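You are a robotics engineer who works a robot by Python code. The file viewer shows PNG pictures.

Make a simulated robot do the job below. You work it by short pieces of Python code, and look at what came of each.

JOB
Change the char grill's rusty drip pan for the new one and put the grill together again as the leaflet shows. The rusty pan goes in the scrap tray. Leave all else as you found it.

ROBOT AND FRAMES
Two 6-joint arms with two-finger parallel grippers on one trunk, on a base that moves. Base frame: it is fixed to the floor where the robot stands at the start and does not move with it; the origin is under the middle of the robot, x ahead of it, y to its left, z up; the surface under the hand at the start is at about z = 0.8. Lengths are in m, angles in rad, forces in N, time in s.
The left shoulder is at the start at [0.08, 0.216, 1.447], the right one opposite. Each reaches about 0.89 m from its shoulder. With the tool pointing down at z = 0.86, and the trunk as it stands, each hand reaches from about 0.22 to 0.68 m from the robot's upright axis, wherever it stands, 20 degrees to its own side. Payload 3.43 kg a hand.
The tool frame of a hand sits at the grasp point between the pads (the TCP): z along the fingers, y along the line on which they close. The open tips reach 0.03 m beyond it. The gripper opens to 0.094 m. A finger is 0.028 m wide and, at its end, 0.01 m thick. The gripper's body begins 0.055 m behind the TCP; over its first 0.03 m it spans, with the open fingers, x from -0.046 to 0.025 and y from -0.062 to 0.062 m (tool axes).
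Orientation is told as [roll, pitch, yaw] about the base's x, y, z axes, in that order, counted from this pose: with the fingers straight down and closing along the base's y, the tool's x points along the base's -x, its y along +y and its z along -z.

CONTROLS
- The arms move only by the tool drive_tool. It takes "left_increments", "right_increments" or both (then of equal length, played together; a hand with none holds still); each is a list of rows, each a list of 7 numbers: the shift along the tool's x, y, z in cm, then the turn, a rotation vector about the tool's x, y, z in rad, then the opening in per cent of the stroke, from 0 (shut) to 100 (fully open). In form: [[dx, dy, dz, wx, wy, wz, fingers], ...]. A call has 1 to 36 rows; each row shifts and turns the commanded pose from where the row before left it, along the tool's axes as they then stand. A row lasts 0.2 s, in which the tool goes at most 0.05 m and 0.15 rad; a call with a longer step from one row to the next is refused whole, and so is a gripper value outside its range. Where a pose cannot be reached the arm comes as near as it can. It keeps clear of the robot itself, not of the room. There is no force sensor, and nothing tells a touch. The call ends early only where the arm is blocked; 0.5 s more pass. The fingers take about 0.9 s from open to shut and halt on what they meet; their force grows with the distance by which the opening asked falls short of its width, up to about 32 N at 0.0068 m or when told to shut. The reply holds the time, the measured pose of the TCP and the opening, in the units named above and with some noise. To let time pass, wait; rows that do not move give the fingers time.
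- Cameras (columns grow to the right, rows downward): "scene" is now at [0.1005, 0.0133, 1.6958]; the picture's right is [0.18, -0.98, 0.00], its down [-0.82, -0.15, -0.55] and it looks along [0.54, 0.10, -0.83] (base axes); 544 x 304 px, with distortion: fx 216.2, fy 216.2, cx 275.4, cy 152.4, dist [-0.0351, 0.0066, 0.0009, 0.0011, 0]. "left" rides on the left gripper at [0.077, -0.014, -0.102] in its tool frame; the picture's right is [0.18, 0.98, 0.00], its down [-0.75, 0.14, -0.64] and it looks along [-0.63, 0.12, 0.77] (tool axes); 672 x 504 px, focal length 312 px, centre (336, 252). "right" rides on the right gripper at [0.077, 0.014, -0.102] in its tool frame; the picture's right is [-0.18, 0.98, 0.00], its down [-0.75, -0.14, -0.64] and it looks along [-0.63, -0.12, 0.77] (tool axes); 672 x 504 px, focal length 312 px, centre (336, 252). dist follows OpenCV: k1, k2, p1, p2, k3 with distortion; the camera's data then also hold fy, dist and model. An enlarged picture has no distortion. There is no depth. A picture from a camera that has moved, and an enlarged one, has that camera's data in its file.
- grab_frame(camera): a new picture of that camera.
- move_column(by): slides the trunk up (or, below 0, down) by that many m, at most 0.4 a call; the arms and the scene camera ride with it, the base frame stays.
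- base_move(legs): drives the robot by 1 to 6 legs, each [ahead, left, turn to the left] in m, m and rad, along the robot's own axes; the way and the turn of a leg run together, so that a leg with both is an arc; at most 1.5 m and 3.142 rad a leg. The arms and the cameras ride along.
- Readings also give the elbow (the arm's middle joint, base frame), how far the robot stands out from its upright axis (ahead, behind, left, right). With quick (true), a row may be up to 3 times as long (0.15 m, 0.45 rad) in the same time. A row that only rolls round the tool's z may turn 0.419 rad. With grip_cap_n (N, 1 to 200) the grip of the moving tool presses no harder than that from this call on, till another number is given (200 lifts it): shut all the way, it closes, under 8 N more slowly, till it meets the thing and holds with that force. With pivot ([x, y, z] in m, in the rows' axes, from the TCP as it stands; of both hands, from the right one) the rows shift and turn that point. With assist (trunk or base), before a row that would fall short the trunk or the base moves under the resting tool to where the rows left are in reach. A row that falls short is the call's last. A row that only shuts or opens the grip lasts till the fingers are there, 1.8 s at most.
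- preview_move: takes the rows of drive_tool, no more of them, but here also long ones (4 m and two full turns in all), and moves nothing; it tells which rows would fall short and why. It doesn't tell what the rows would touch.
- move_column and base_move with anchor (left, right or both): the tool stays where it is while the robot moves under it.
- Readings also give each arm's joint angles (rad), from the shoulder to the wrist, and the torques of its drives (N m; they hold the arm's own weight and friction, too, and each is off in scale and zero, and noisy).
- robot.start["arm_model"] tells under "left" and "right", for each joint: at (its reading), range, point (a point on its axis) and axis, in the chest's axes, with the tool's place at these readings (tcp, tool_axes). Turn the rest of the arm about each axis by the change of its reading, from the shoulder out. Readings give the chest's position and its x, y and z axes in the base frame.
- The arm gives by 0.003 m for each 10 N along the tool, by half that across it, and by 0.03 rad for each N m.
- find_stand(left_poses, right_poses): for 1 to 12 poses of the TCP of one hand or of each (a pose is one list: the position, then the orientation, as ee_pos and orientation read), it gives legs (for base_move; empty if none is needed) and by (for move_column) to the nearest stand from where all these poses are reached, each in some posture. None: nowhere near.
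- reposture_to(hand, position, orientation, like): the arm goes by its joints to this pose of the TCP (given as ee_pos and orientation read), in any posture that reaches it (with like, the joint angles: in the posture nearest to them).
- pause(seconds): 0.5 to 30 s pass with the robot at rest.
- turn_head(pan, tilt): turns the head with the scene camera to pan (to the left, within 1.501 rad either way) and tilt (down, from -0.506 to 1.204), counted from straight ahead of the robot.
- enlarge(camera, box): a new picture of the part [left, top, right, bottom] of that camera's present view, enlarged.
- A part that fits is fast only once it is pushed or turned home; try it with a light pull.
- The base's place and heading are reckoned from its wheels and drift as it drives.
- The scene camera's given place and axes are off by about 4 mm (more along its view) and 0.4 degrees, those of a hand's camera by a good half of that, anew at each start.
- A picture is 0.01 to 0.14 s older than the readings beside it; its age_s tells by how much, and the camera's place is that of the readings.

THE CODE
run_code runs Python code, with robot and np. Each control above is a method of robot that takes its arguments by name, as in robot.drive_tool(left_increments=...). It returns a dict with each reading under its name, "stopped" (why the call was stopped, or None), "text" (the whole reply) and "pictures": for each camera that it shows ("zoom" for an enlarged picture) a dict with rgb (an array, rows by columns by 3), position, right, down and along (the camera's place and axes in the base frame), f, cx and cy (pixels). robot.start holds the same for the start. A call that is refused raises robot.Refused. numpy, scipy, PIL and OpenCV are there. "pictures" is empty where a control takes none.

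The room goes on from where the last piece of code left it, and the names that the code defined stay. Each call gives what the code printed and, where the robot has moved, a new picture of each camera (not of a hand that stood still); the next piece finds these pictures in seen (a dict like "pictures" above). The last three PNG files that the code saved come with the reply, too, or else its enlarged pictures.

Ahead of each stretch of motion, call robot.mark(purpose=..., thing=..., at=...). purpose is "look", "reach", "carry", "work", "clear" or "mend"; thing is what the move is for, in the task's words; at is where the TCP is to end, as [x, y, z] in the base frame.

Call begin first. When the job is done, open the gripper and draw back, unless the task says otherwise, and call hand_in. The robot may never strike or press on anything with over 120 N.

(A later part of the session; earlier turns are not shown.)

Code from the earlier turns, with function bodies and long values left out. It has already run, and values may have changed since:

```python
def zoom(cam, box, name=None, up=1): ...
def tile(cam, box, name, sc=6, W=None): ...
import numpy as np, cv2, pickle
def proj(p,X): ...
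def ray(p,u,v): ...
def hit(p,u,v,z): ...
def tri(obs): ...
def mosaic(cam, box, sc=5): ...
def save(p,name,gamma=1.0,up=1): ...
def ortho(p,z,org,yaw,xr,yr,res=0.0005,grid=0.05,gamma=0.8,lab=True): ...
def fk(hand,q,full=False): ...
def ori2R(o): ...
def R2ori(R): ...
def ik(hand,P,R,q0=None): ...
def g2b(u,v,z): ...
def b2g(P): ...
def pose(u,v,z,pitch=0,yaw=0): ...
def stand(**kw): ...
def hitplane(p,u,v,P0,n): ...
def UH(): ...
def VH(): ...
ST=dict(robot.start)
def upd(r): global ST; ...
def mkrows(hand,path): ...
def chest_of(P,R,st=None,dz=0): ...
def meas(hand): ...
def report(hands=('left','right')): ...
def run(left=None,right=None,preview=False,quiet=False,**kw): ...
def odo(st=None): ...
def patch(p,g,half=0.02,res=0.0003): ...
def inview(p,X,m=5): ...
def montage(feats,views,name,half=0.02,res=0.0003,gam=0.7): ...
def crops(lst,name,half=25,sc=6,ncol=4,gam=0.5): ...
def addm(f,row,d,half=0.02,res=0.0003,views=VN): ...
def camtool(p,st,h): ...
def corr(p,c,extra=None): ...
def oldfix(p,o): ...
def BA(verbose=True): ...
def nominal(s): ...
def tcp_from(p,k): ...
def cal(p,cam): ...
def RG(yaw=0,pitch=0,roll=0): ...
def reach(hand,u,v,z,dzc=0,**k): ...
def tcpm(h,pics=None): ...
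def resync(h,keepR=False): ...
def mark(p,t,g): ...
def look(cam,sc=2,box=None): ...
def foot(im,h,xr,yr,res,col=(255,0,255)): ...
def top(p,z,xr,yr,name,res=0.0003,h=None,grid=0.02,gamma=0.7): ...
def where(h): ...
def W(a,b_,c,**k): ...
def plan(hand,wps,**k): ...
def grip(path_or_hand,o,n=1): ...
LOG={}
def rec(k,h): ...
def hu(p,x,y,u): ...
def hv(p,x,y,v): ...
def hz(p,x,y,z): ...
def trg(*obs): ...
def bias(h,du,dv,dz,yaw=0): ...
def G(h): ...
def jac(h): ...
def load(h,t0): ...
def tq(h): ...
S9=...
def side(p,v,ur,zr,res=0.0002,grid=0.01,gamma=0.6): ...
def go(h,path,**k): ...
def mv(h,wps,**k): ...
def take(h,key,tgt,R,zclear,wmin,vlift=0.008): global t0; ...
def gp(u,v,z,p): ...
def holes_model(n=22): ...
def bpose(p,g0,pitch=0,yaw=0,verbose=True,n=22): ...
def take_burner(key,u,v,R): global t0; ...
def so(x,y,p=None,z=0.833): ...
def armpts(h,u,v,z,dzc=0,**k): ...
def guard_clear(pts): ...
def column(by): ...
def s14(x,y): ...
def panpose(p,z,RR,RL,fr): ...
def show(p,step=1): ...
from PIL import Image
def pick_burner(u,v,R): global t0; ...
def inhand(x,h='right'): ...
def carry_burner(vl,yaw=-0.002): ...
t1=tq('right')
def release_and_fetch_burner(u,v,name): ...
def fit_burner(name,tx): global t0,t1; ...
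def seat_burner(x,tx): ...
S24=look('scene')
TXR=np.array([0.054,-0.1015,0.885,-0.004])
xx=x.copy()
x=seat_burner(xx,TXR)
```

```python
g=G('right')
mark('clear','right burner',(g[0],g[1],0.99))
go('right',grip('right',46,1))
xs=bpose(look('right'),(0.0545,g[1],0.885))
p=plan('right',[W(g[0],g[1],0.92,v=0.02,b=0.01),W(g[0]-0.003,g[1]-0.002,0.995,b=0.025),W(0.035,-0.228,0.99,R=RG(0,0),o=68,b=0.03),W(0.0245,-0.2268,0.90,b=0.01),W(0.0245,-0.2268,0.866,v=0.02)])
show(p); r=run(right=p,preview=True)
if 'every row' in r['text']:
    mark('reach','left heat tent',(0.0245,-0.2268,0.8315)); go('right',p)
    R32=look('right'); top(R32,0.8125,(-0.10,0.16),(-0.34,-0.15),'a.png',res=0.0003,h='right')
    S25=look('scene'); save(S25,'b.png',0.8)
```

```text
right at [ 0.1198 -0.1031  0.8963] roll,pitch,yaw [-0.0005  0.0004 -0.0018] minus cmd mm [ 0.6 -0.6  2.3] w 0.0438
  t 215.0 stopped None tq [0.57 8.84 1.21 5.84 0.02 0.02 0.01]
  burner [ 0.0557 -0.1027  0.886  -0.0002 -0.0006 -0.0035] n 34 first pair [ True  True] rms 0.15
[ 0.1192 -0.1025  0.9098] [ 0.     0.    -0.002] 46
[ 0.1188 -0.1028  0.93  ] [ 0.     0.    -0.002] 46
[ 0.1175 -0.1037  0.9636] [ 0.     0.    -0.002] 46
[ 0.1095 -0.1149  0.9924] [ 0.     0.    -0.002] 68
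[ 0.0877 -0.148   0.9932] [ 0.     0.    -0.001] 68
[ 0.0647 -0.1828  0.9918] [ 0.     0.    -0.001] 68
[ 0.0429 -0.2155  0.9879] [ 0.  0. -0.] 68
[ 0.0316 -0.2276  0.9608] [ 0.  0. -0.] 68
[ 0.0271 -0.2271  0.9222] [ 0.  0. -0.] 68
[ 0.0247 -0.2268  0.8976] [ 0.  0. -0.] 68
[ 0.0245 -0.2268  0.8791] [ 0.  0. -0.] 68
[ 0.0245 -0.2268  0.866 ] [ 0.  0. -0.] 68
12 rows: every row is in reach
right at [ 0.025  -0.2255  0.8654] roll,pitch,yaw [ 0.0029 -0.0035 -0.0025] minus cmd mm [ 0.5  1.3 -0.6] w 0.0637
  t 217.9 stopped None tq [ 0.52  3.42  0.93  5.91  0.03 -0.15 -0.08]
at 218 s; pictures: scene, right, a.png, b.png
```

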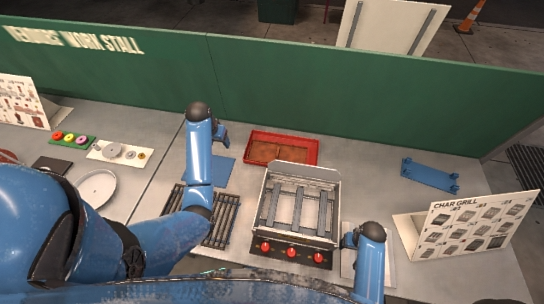

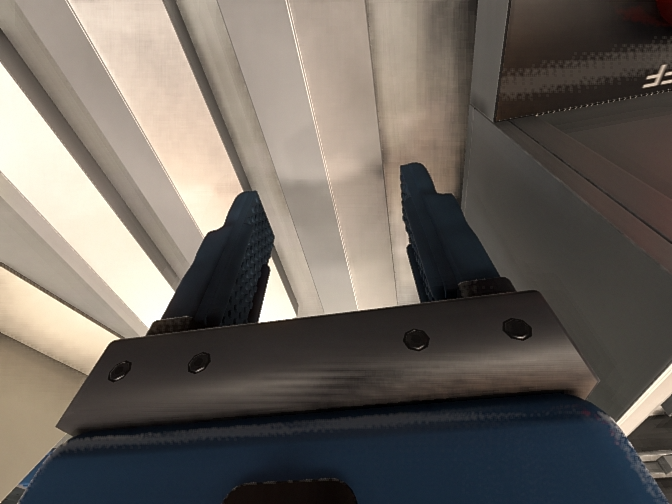

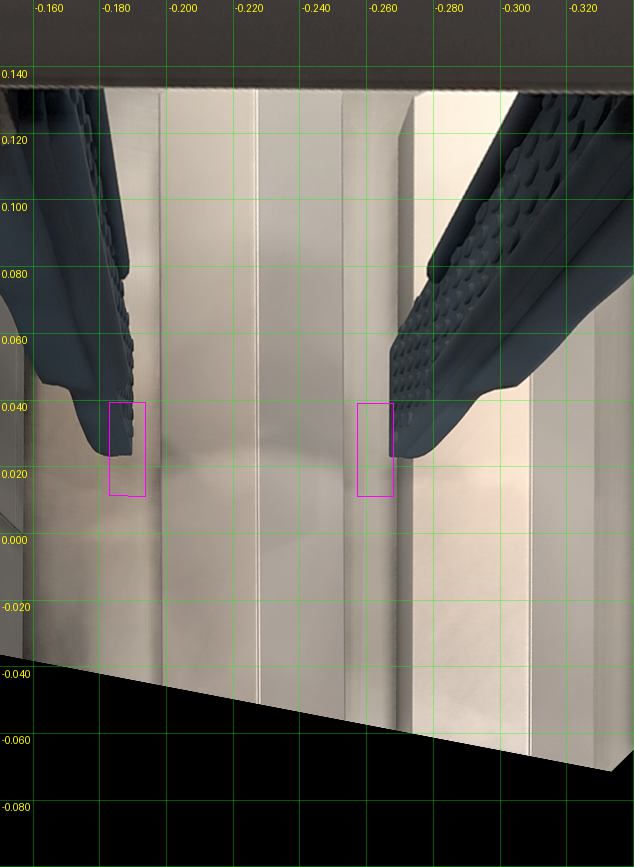

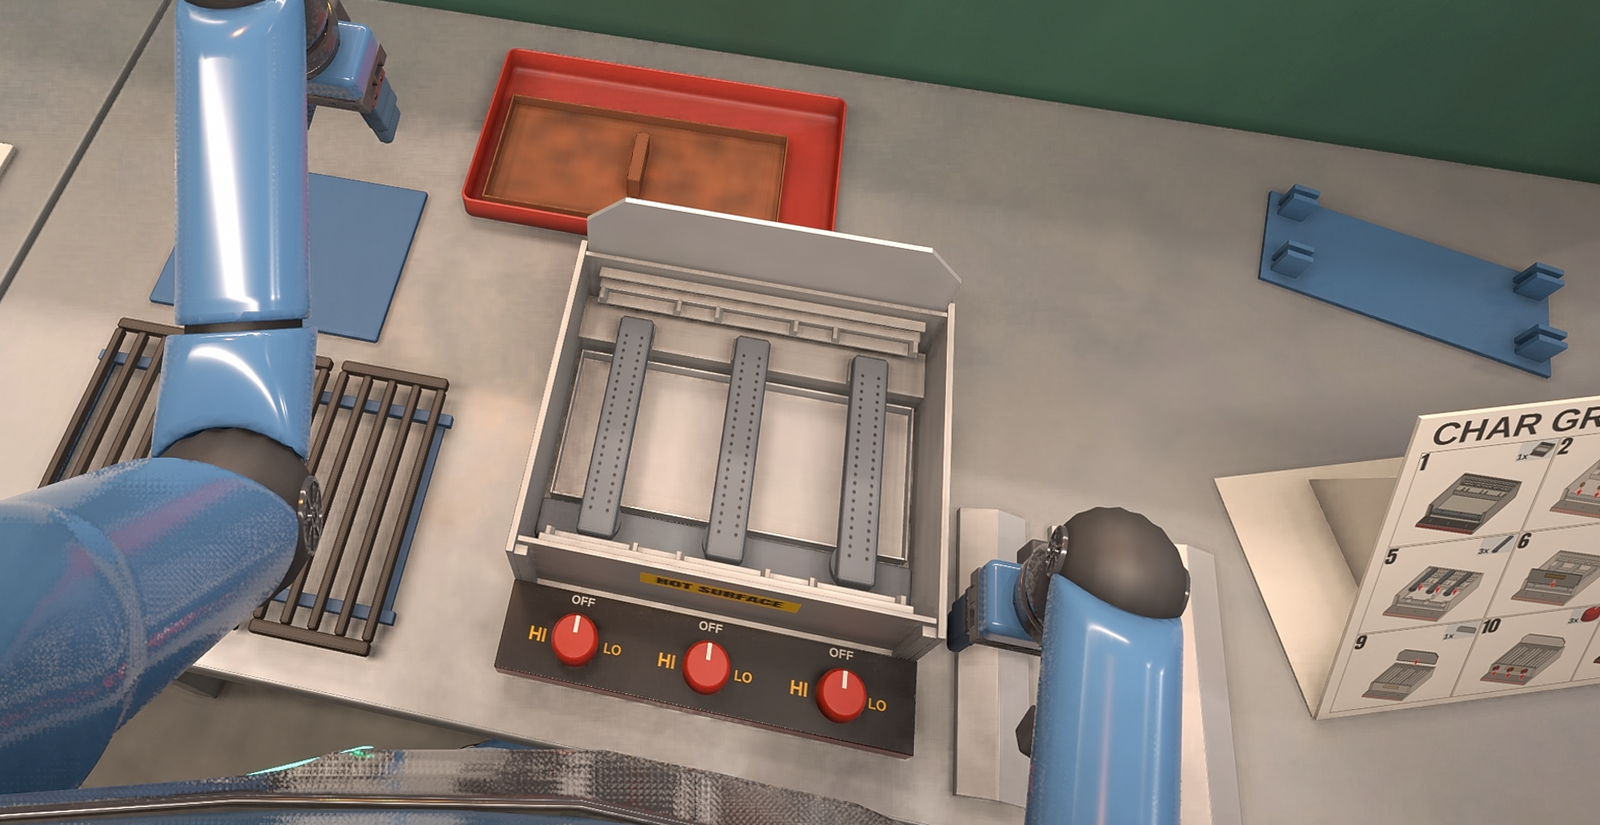

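```python
a=top(S24,0.8125,(0.10,0.16),(-0.43,-0.18),None,res=0.0002,grid=0.01)
b=top(S24,0.8125,(-0.11,-0.05),(-0.43,-0.18),None,res=0.0002,grid=0.01)
c=top(S25,0.8125,(0.10,0.16),(-0.43,-0.18),None,res=0.0002,grid=0.01)
def stack(ims,name):
    im=Image.new('RGB',(max(i.width for i in ims),sum(i.height for i in ims))); y=0
    for i in ims: im.paste(i,(0,y)); y+=i.height
    im.save(name)
stack([a,c,b],'a.png')
a=top(S9,0.904,(0.21,0.27),(-0.16,0.16),None,res=0.0002,grid=0.01)
b=top(S9,0.904,(0.0,0.05),(-0.16,0.16),None,res=0.0002,grid=0.01)
c=top(S25,0.904,(0.21,0.27),(-0.16,0.16),None,res=0.0002,grid=0.01)
d=top(S25,0.904,(0.0,0.05),(-0.16,0.16),None,res=0.0002,grid=0.01)
stack([a,c,b,d],'b.png')
save(LOG['tentL_in']['pic'],'c.png',0.8)
```

```text
at 218 s; pictures: a.png, b.png, c.png
```

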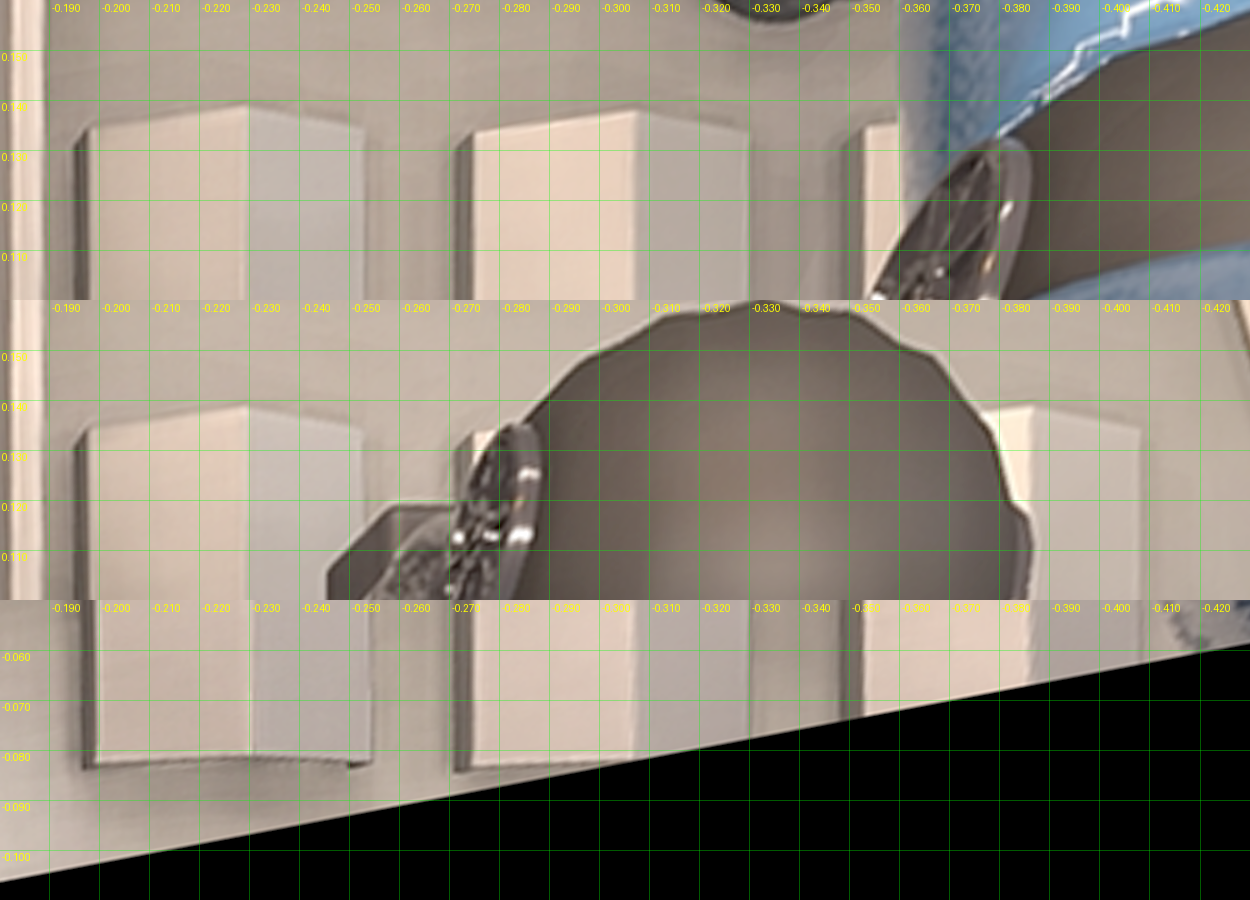

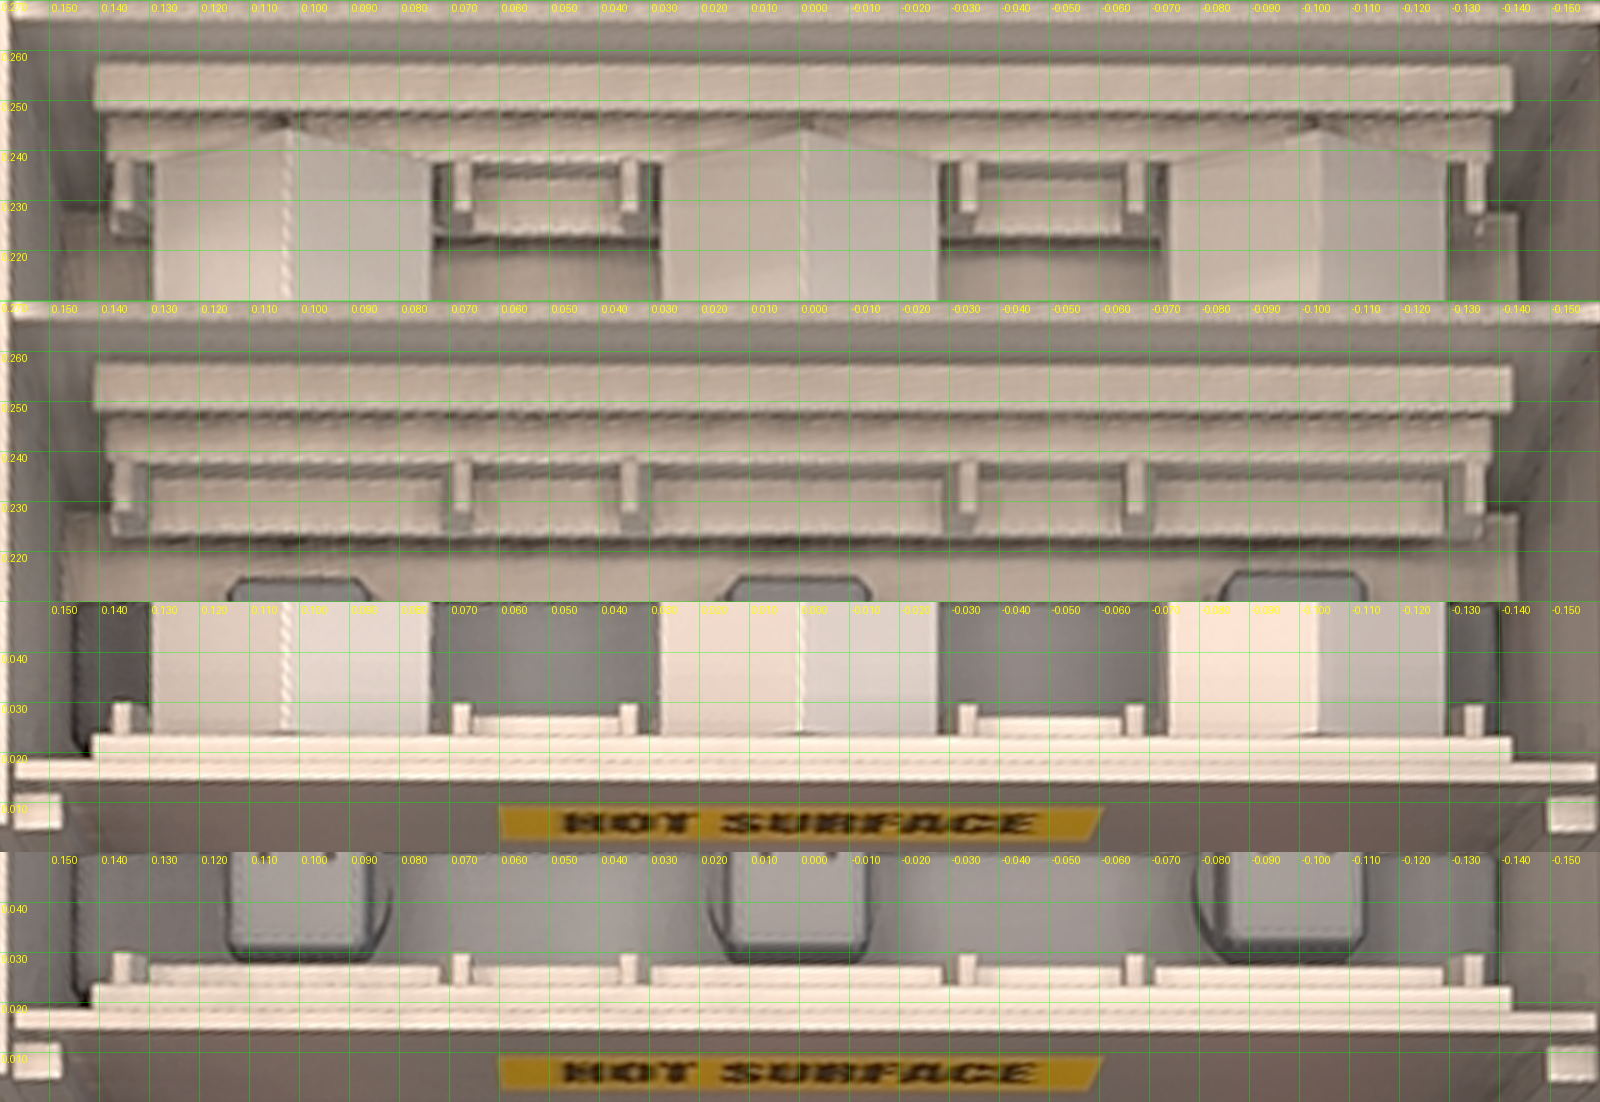

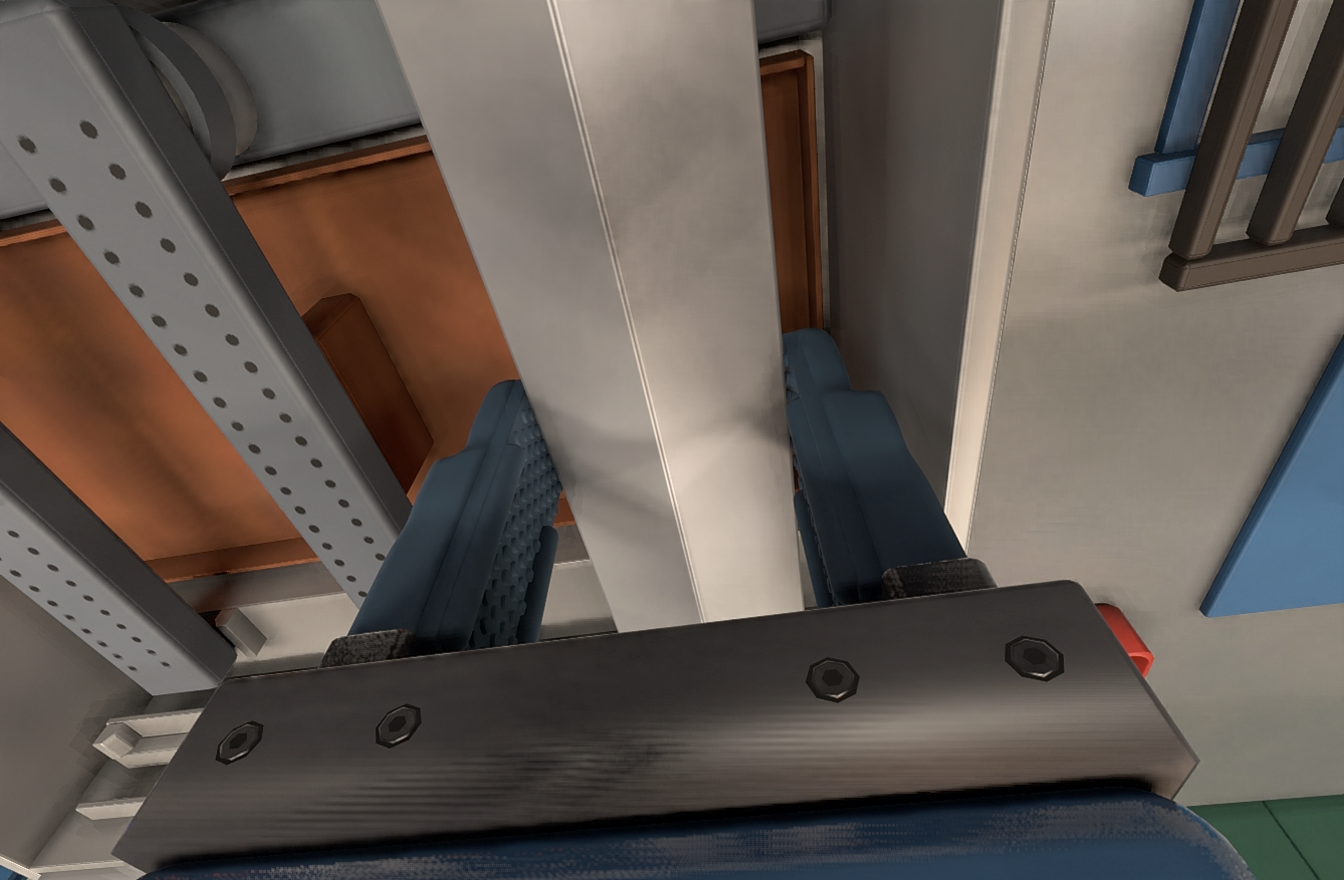

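```python
mv('right',[W(0.0248,-0.2265,0.8325,R=RG(0.002,0.002,-0.002),v=0.014)]); t0=tq('right')
go('right',grip('right',0,2)); rec('tentL_re','right')
R33=look('right'); save(R33,'a.png',0.8)
S26=look('scene',box=[320,200,420,300]); 
a=top(S26,0.8125,(0.10,0.16),(-0.28,-0.18),None,res=0.0002,grid=0.01)
b=top(S26,0.8125,(-0.11,-0.05),(-0.28,-0.18),None,res=0.0002,grid=0.01); stack([a,b],'b.png')
```

```text
right at [ 0.0247 -0.2259  0.8327] roll,pitch,yaw [ 0.0018 -0.0025 -0.0019] minus cmd mm [-0.1  0.6  0.2] w 0.0637
  t 218.8 stopped None tq [ 0.33  4.51  0.86  5.76  0.01 -0.04 -0.06]
right at [ 0.0251 -0.2259  0.8325] roll,pitch,yaw [ 0.0006 -0.0021 -0.0009] minus cmd mm [0.3 0.6 0. ] w 0.0558
  t 219.9 stopped None tq [ 0.75  4.18  0.53  4.85  0.17  0.04 -0.16]
at 220 s; pictures: scene, right, a.png, b.png
```

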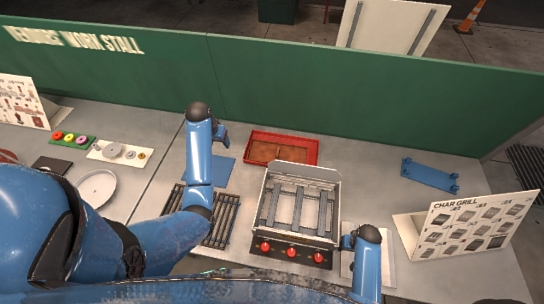

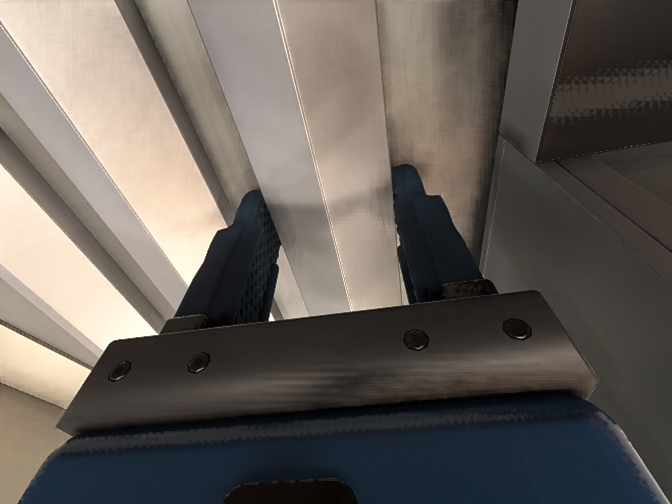

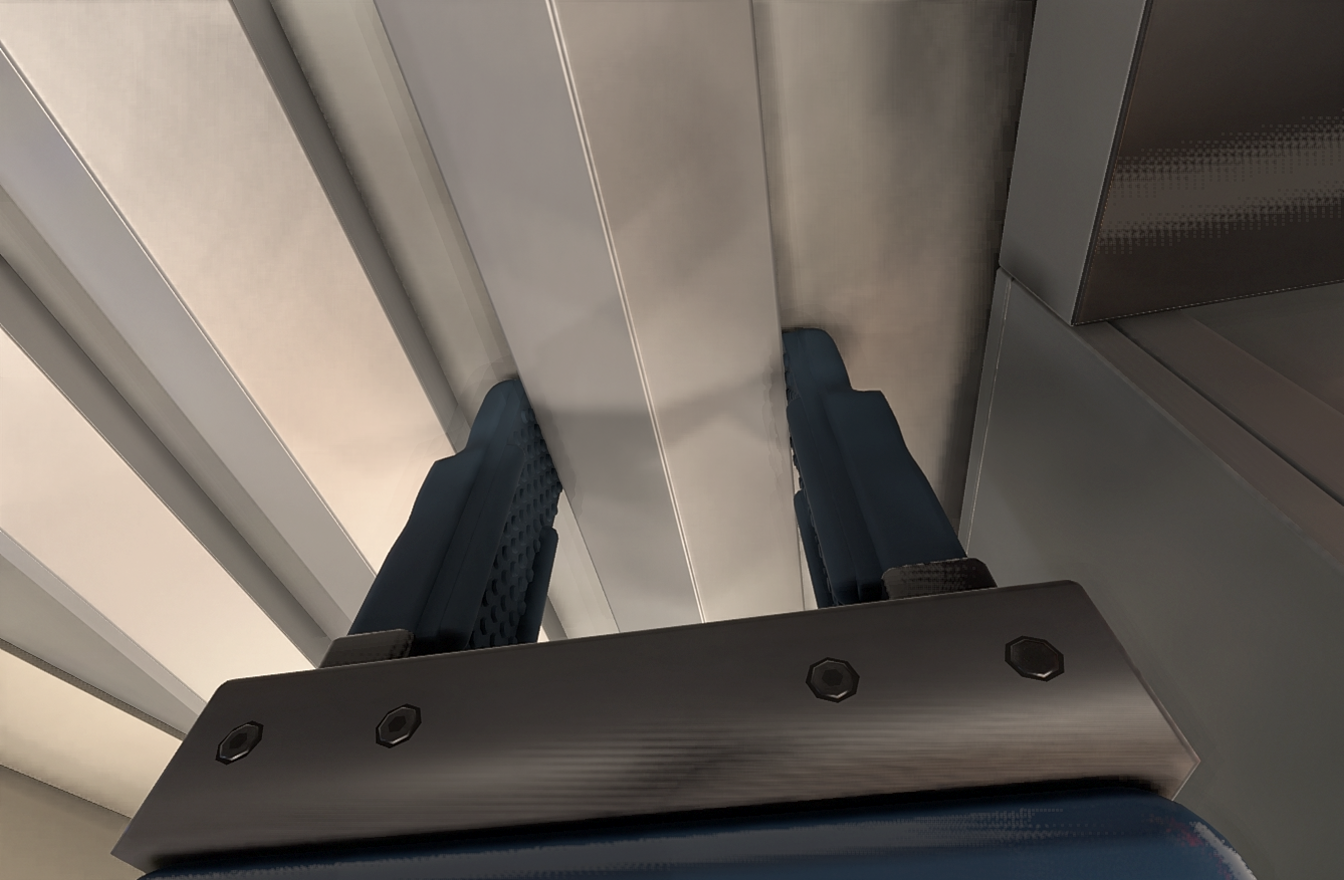

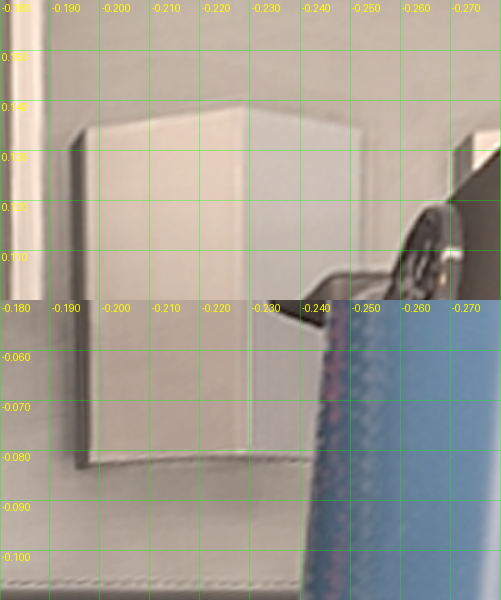

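```python
def carry_tent(name,u,v,yaw):
    global t1
    g=G('right'); mark('carry',name,(u,v,0.923))
    p=plan('right',[W(g[0],g[1],g[2]+0.008,v=0.005,b=0),W(g[0],g[1],0.992,v=0.04,b=0.025),W(u,v,0.992,R=RG(yaw,0,0),b=0.02),W(u,v,0.9545,v=0.015)],acc=0.01,vend=0.004)
    r=run(right=p,preview=True)
    if 'every row' in r['text']: go('right',p); t1=tq('right')
def tent_views(v,z):
    s=look('scene',box=[245,150,355,260])
    a=top(s,z,(0.21,0.27),(v-0.06,v+0.06),None,res=0.00015,grid=0.01); b=top(s,z,(0.0,0.05),(v-0.06,v+0.06),None,res=0.00015,grid=0.01); stack([a,b],'b.png'); return s
carry_tent('left heat tent',0.1302,0.1022,-0.003)
R34=look('right'); save(R34,'a.png',0.8); S27=tent_views(0.102,0.9355); save(S27,'c.png',0.8)
```

```text
19 rows: every row is in reach
right at [0.1297 0.1028 0.9537] roll,pitch,yaw [-0.0009 -0.0026 -0.001 ] minus cmd mm [-0.5  0.6 -0.8] w 0.0558
  t 224.1 stopped None tq [ 0.72 15.83  0.94  6.58  0.05  0.02 -0.04]
at 224 s; pictures: scene, right, a.png, b.png, c.png
```

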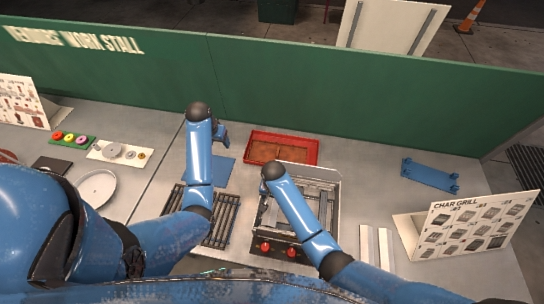

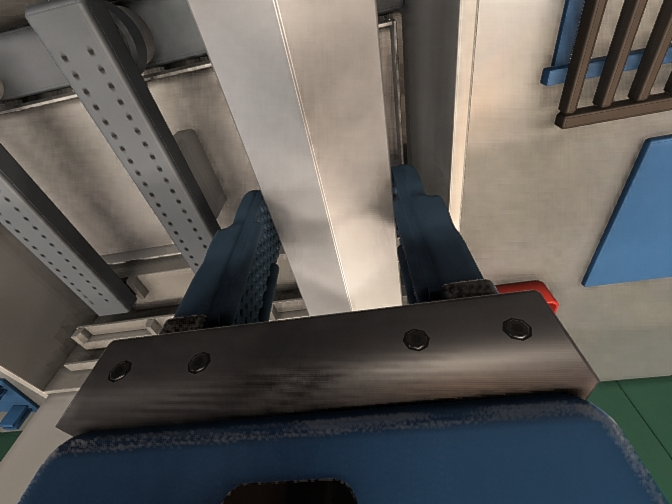

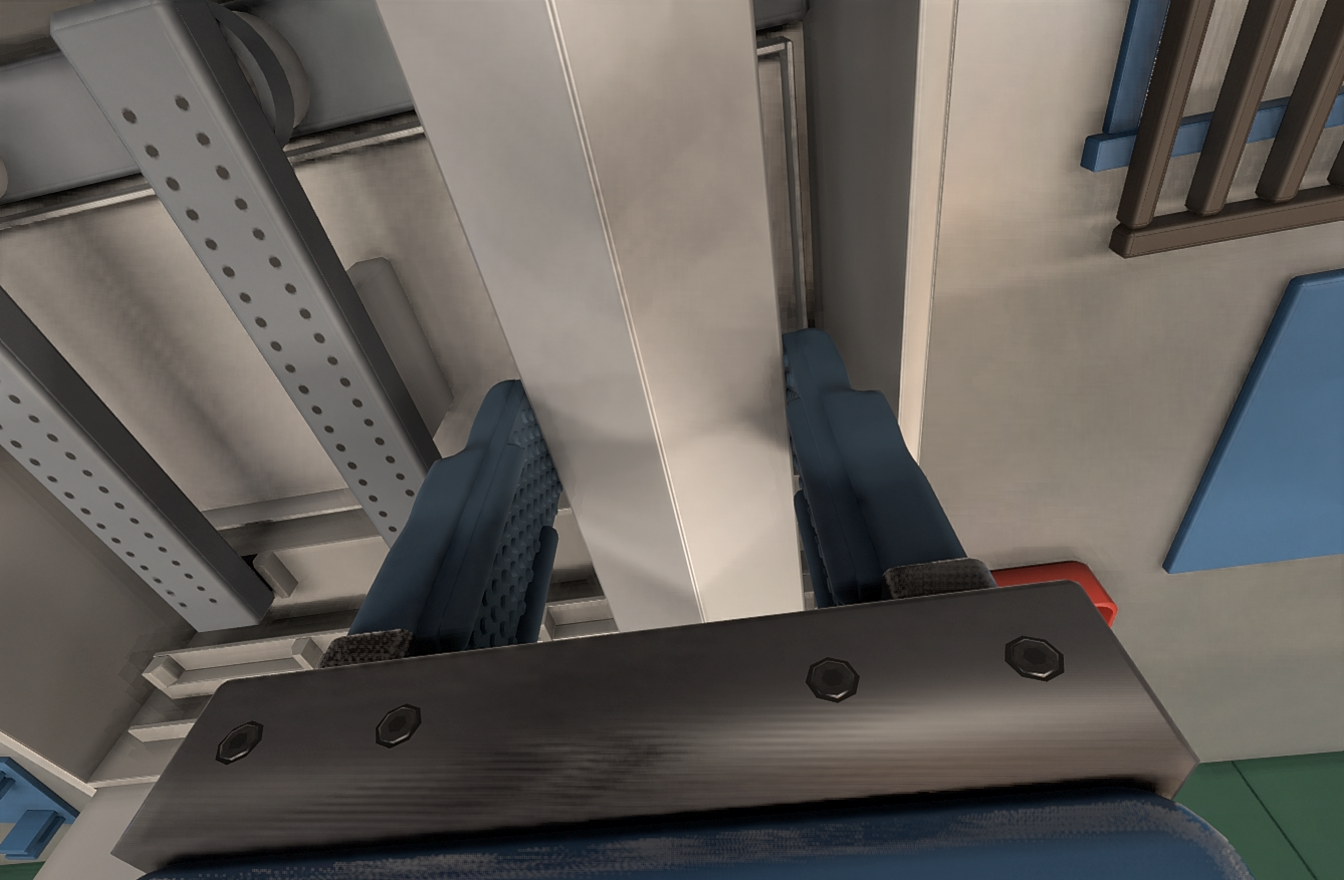

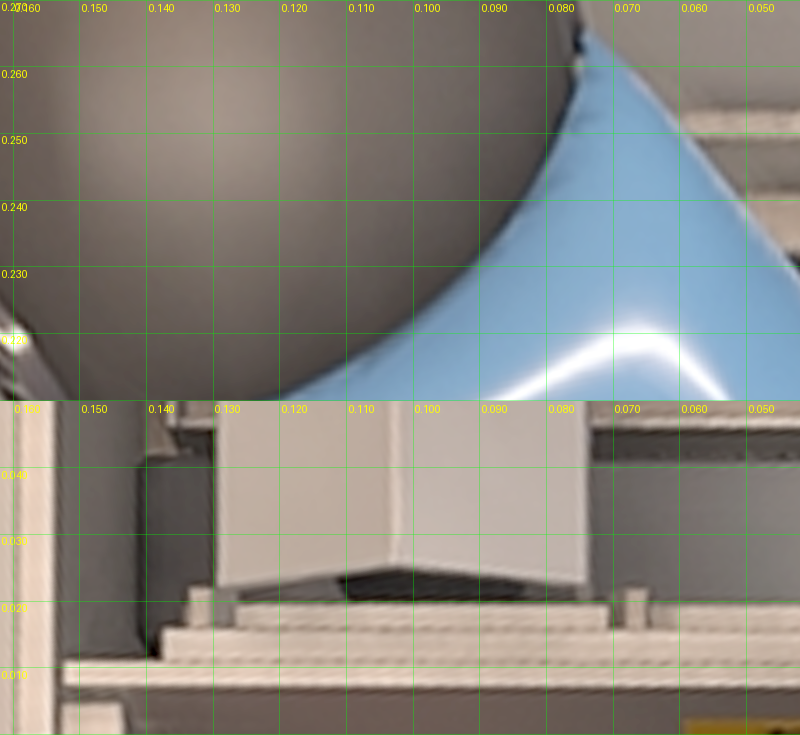

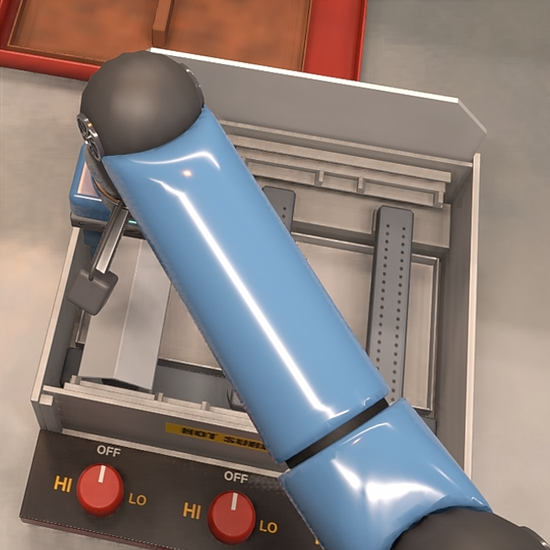

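```python
def seat_tent(du=0,dv=0,z=0.9222):
    g=G('right')
    mv('right',[W(g[0]+du,g[1]+dv,g[2]-0.003,v=0.003,b=0.001),W(g[0]+du,g[1]+dv,z,v=0.006)],acc=0.006,vend=0.003); load('right',t1)
seat_tent()
R35=look('right'); save(R35,'a.png',0.8); S28=tent_views(0.102,0.904)
```

```text
right at [0.1298 0.1013 0.9228] roll,pitch,yaw [ 0.0015 -0.0009 -0.001 ] minus cmd mm [-0.4 -0.9  0.6] w 0.0558
  t 225.8 stopped None tq [ 0.96 16.36  1.    6.56  0.03  0.02 -0.13]
  load [ 1.76  0.54 -0.21 -0.13  0.35  0.09] fz only 0.8 dtq [ 0.24  0.53 -0.02 -0.02  0.   -0.09]
at 226 s; pictures: scene, right, a.png, b.png
```

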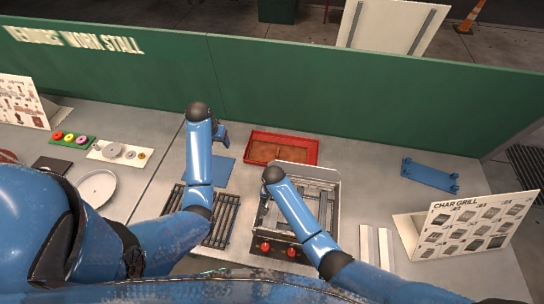

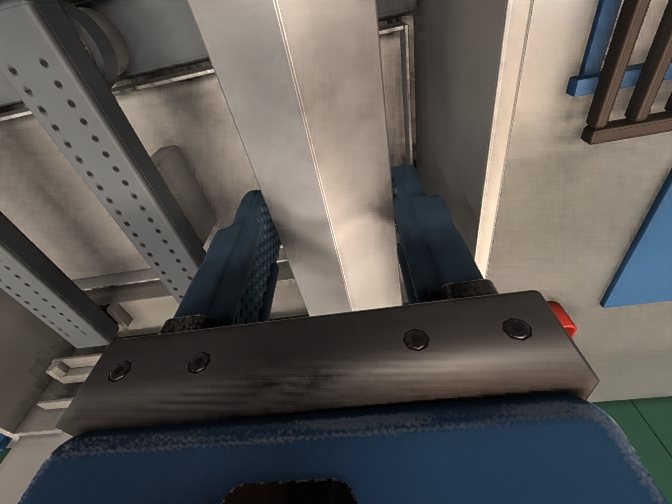

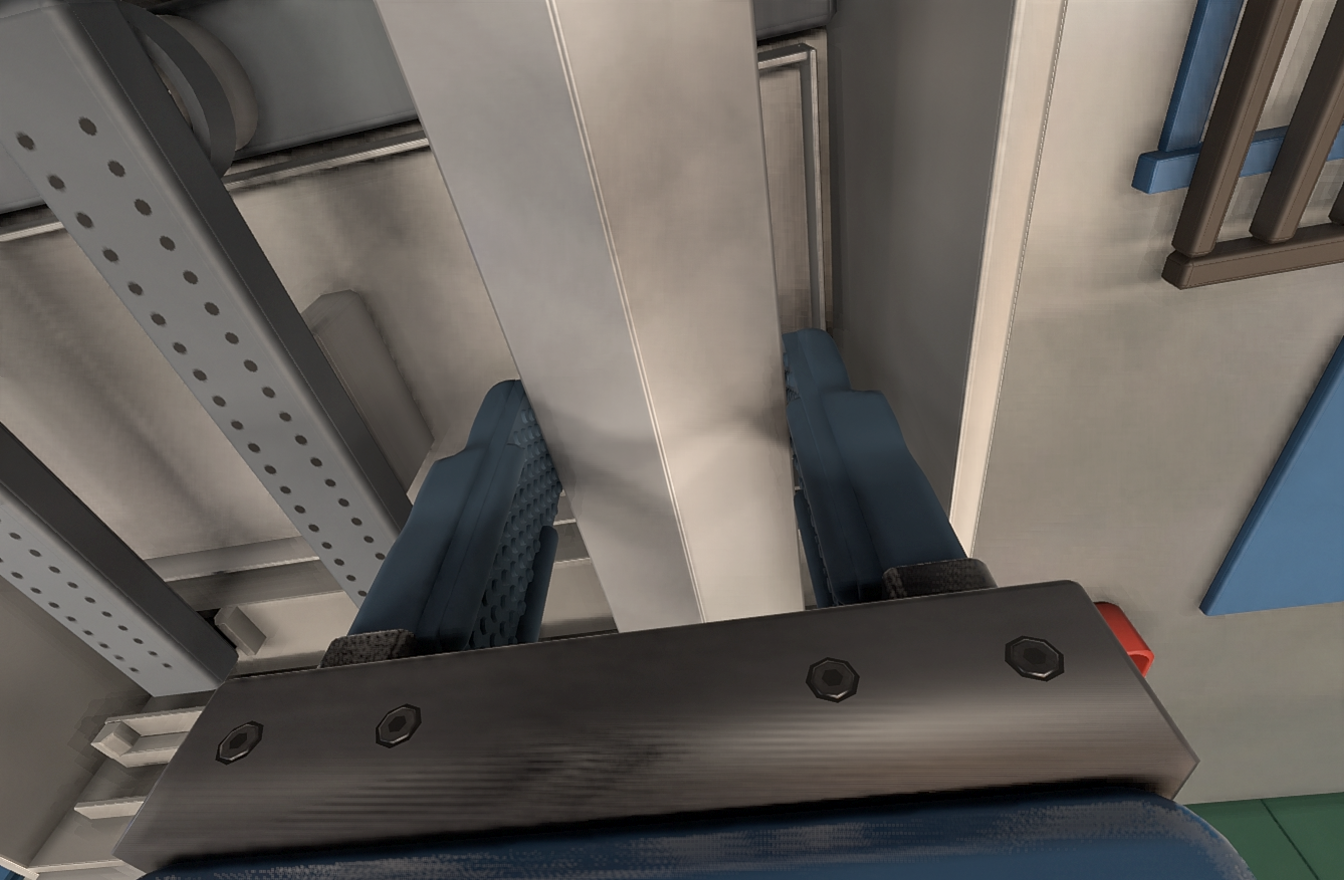

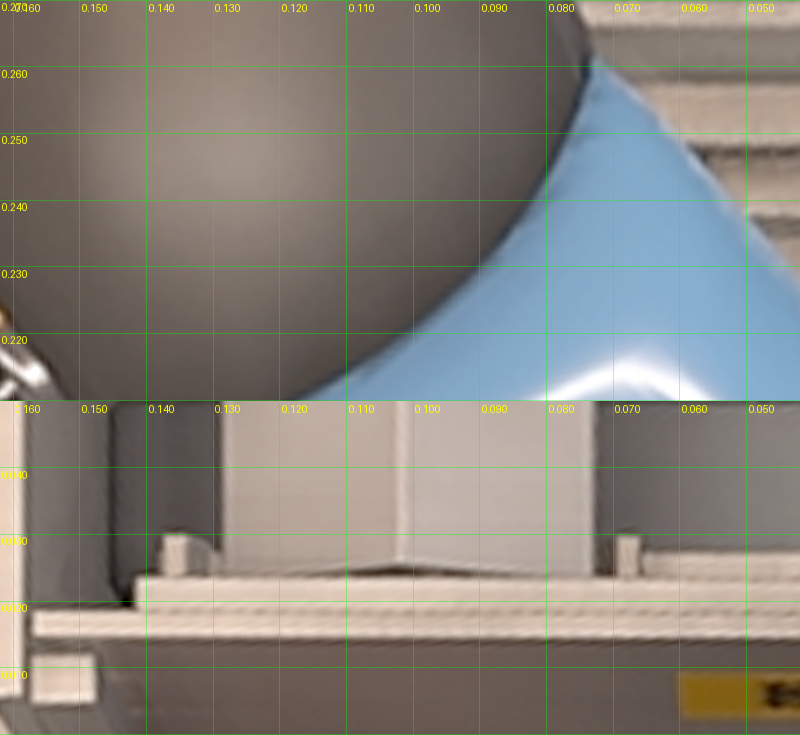

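```python
def release_and_fetch_tent(u,v,name):
    g=G('right')
    mark('clear','heat tent',(g[0],g[1],0.99))
    go('right',grip('right',68,1))
    p=plan('right',[W(g[0],g[1],0.945,v=0.018,b=0.008),W(g[0]-0.002,g[1]-0.002,0.992,b=0.02),W(0.05,v+0.05,0.985,R=RG(0,0),b=0.04),W(u,v,0.89,b=0.015),W(u,v,0.866,v=0.02)])
    r=run(right=p,preview=True)
    if 'every row' not in r['text']: return
    mark('reach',name,(u,v,0.8325)); go('right',p)
    pic=look('right'); top(pic,0.8125,(-0.07,0.14),(v-0.1,v+0.1),'a.png',res=0.0003,h='right')
    s=look('scene'); save(s,'b.png',0.8); return pic,s
R36,S29=release_and_fetch_tent(0.0245,-0.3032,'middle heat tent')
```

```text
right at [0.1303 0.1021 0.9222] roll,pitch,yaw [ 0.0015 -0.0023 -0.0015] minus cmd mm [ 0.1 -0.1  0. ] w 0.0635
  t 226.5 stopped None tq [ 0.43 14.87  1.03  5.61  0.09 -0.14 -0.09]
16 rows: every row is in reach
right at [ 0.0249 -0.3044  0.8682] roll,pitch,yaw [ 0.0014  0.0002 -0.0012] minus cmd mm [ 0.4 -1.2  2.2] w 0.0635
  t 230.1 stopped None tq [ 0.46  4.74  1.21  5.92 -0.05  0.05 -0.09]
at 230 s; pictures: scene, right, a.png, b.png
```

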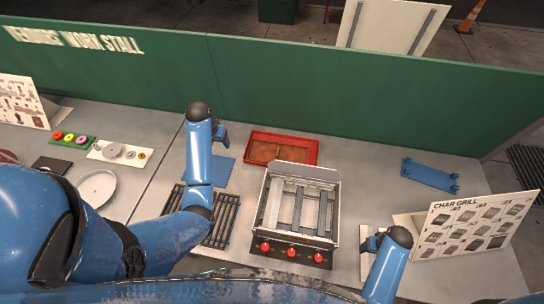

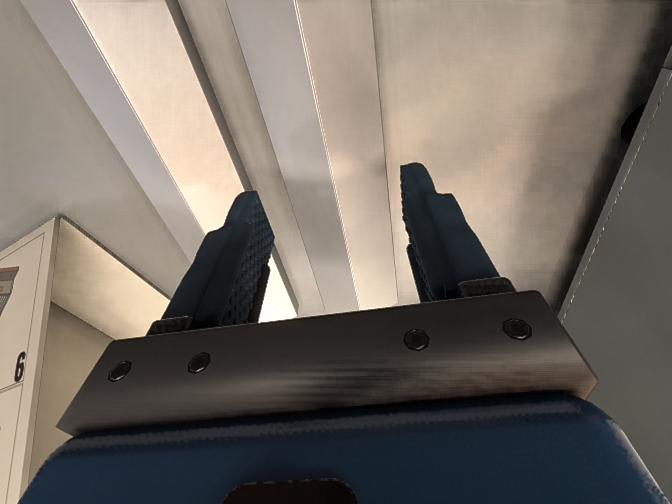

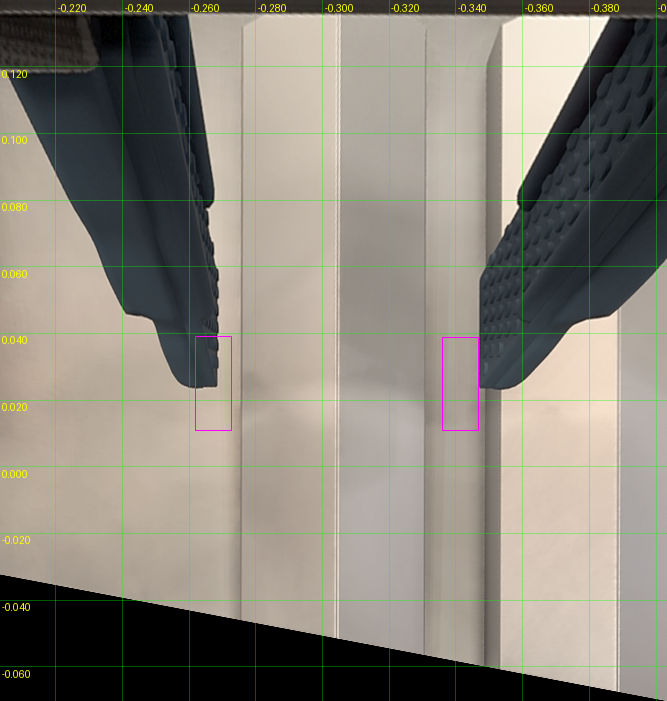

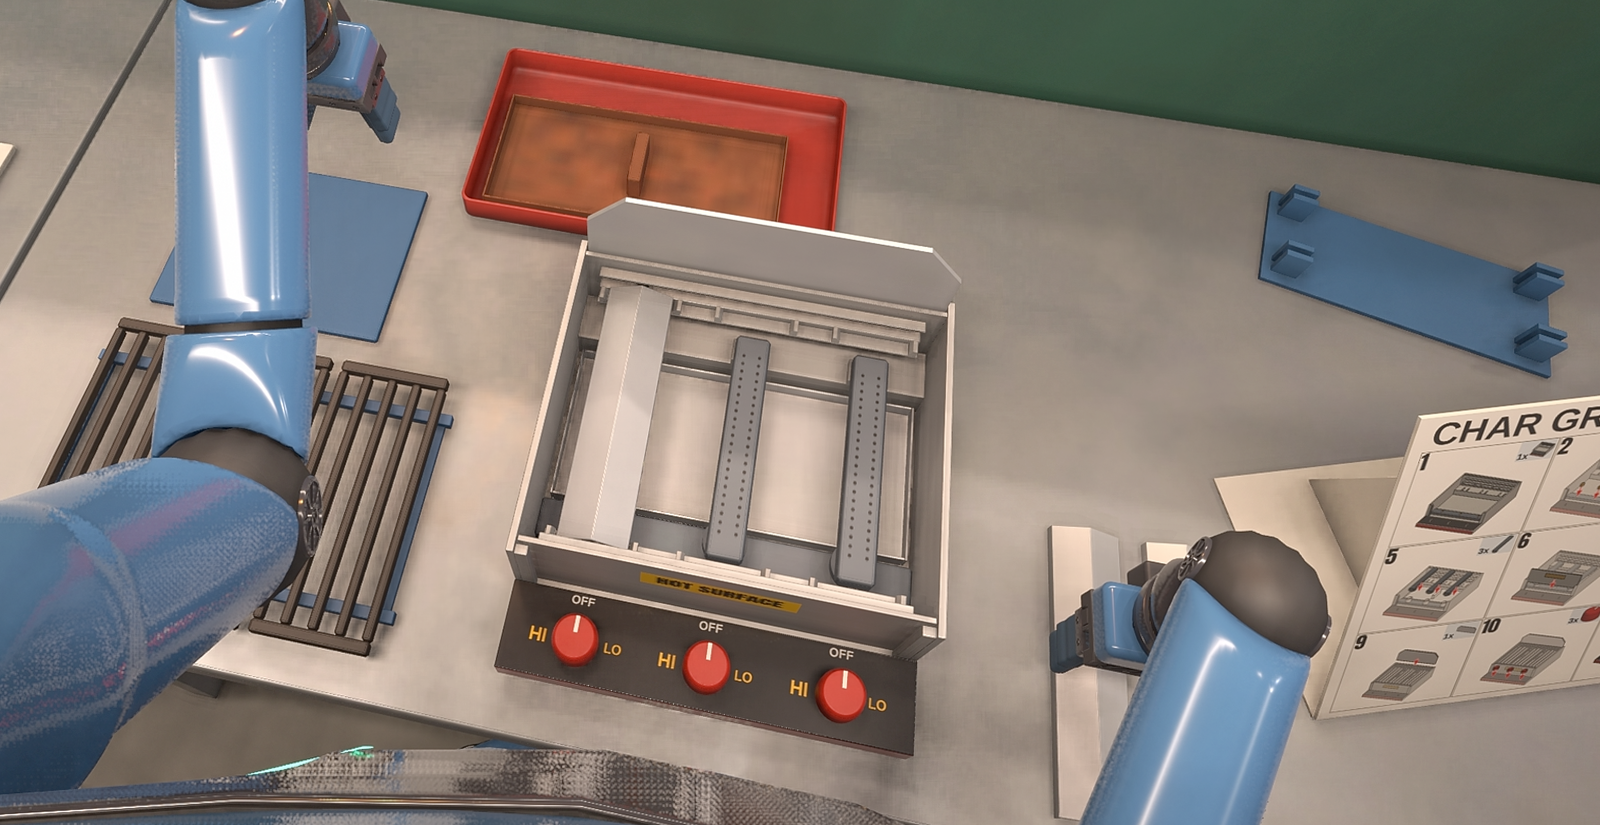

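```python
mv('right',[W(0.024,-0.3025,0.8315,R=RG(0.001,0,-0.001),v=0.014)]); t0=tq('right')
go('right',grip('right',0,2)); rec('tentM_re','right')
R37=look('right'); save(R37,'c.png',0.8)
if 0.054<ST['right_width']<0.0575:
    carry_tent('middle heat tent',0.1300,0.0,-0.003)
    R38=look('right'); save(R38,'a.png',0.8); S30=tent_views(0.0,0.9345)
```

```text
right at [ 0.0234 -0.3031  0.8318] roll,pitch,yaw [ 0.0008 -0.0011 -0.0016] minus cmd mm [-0.6 -0.6  0.3] w 0.0635
  t 231.2 stopped None tq [ 0.12  6.3   0.77  4.88  0.01 -0.02 -0.03]
right at [ 0.0239 -0.3031  0.8317] roll,pitch,yaw [ 0.0008  0.0004 -0.0015] minus cmd mm [-0.1 -0.6  0.2] w 0.0557
  t 232.1 stopped None tq [ 0.51  6.66  0.47  5.52  0.09 -0.1  -0.12]
18 rows: every row is in reach
right at [ 0.131  -0.002   0.9551] roll,pitch,yaw [ 0.0012 -0.0001 -0.0018] minus cmd mm [ 1.  -2.   0.6] w 0.0557
  t 236.0 stopped None tq [ 0.67 12.26  1.23  6.68  0.08  0.05 -0.12]
at 236 s; pictures: scene, right, c.png, a.png, b.png
```

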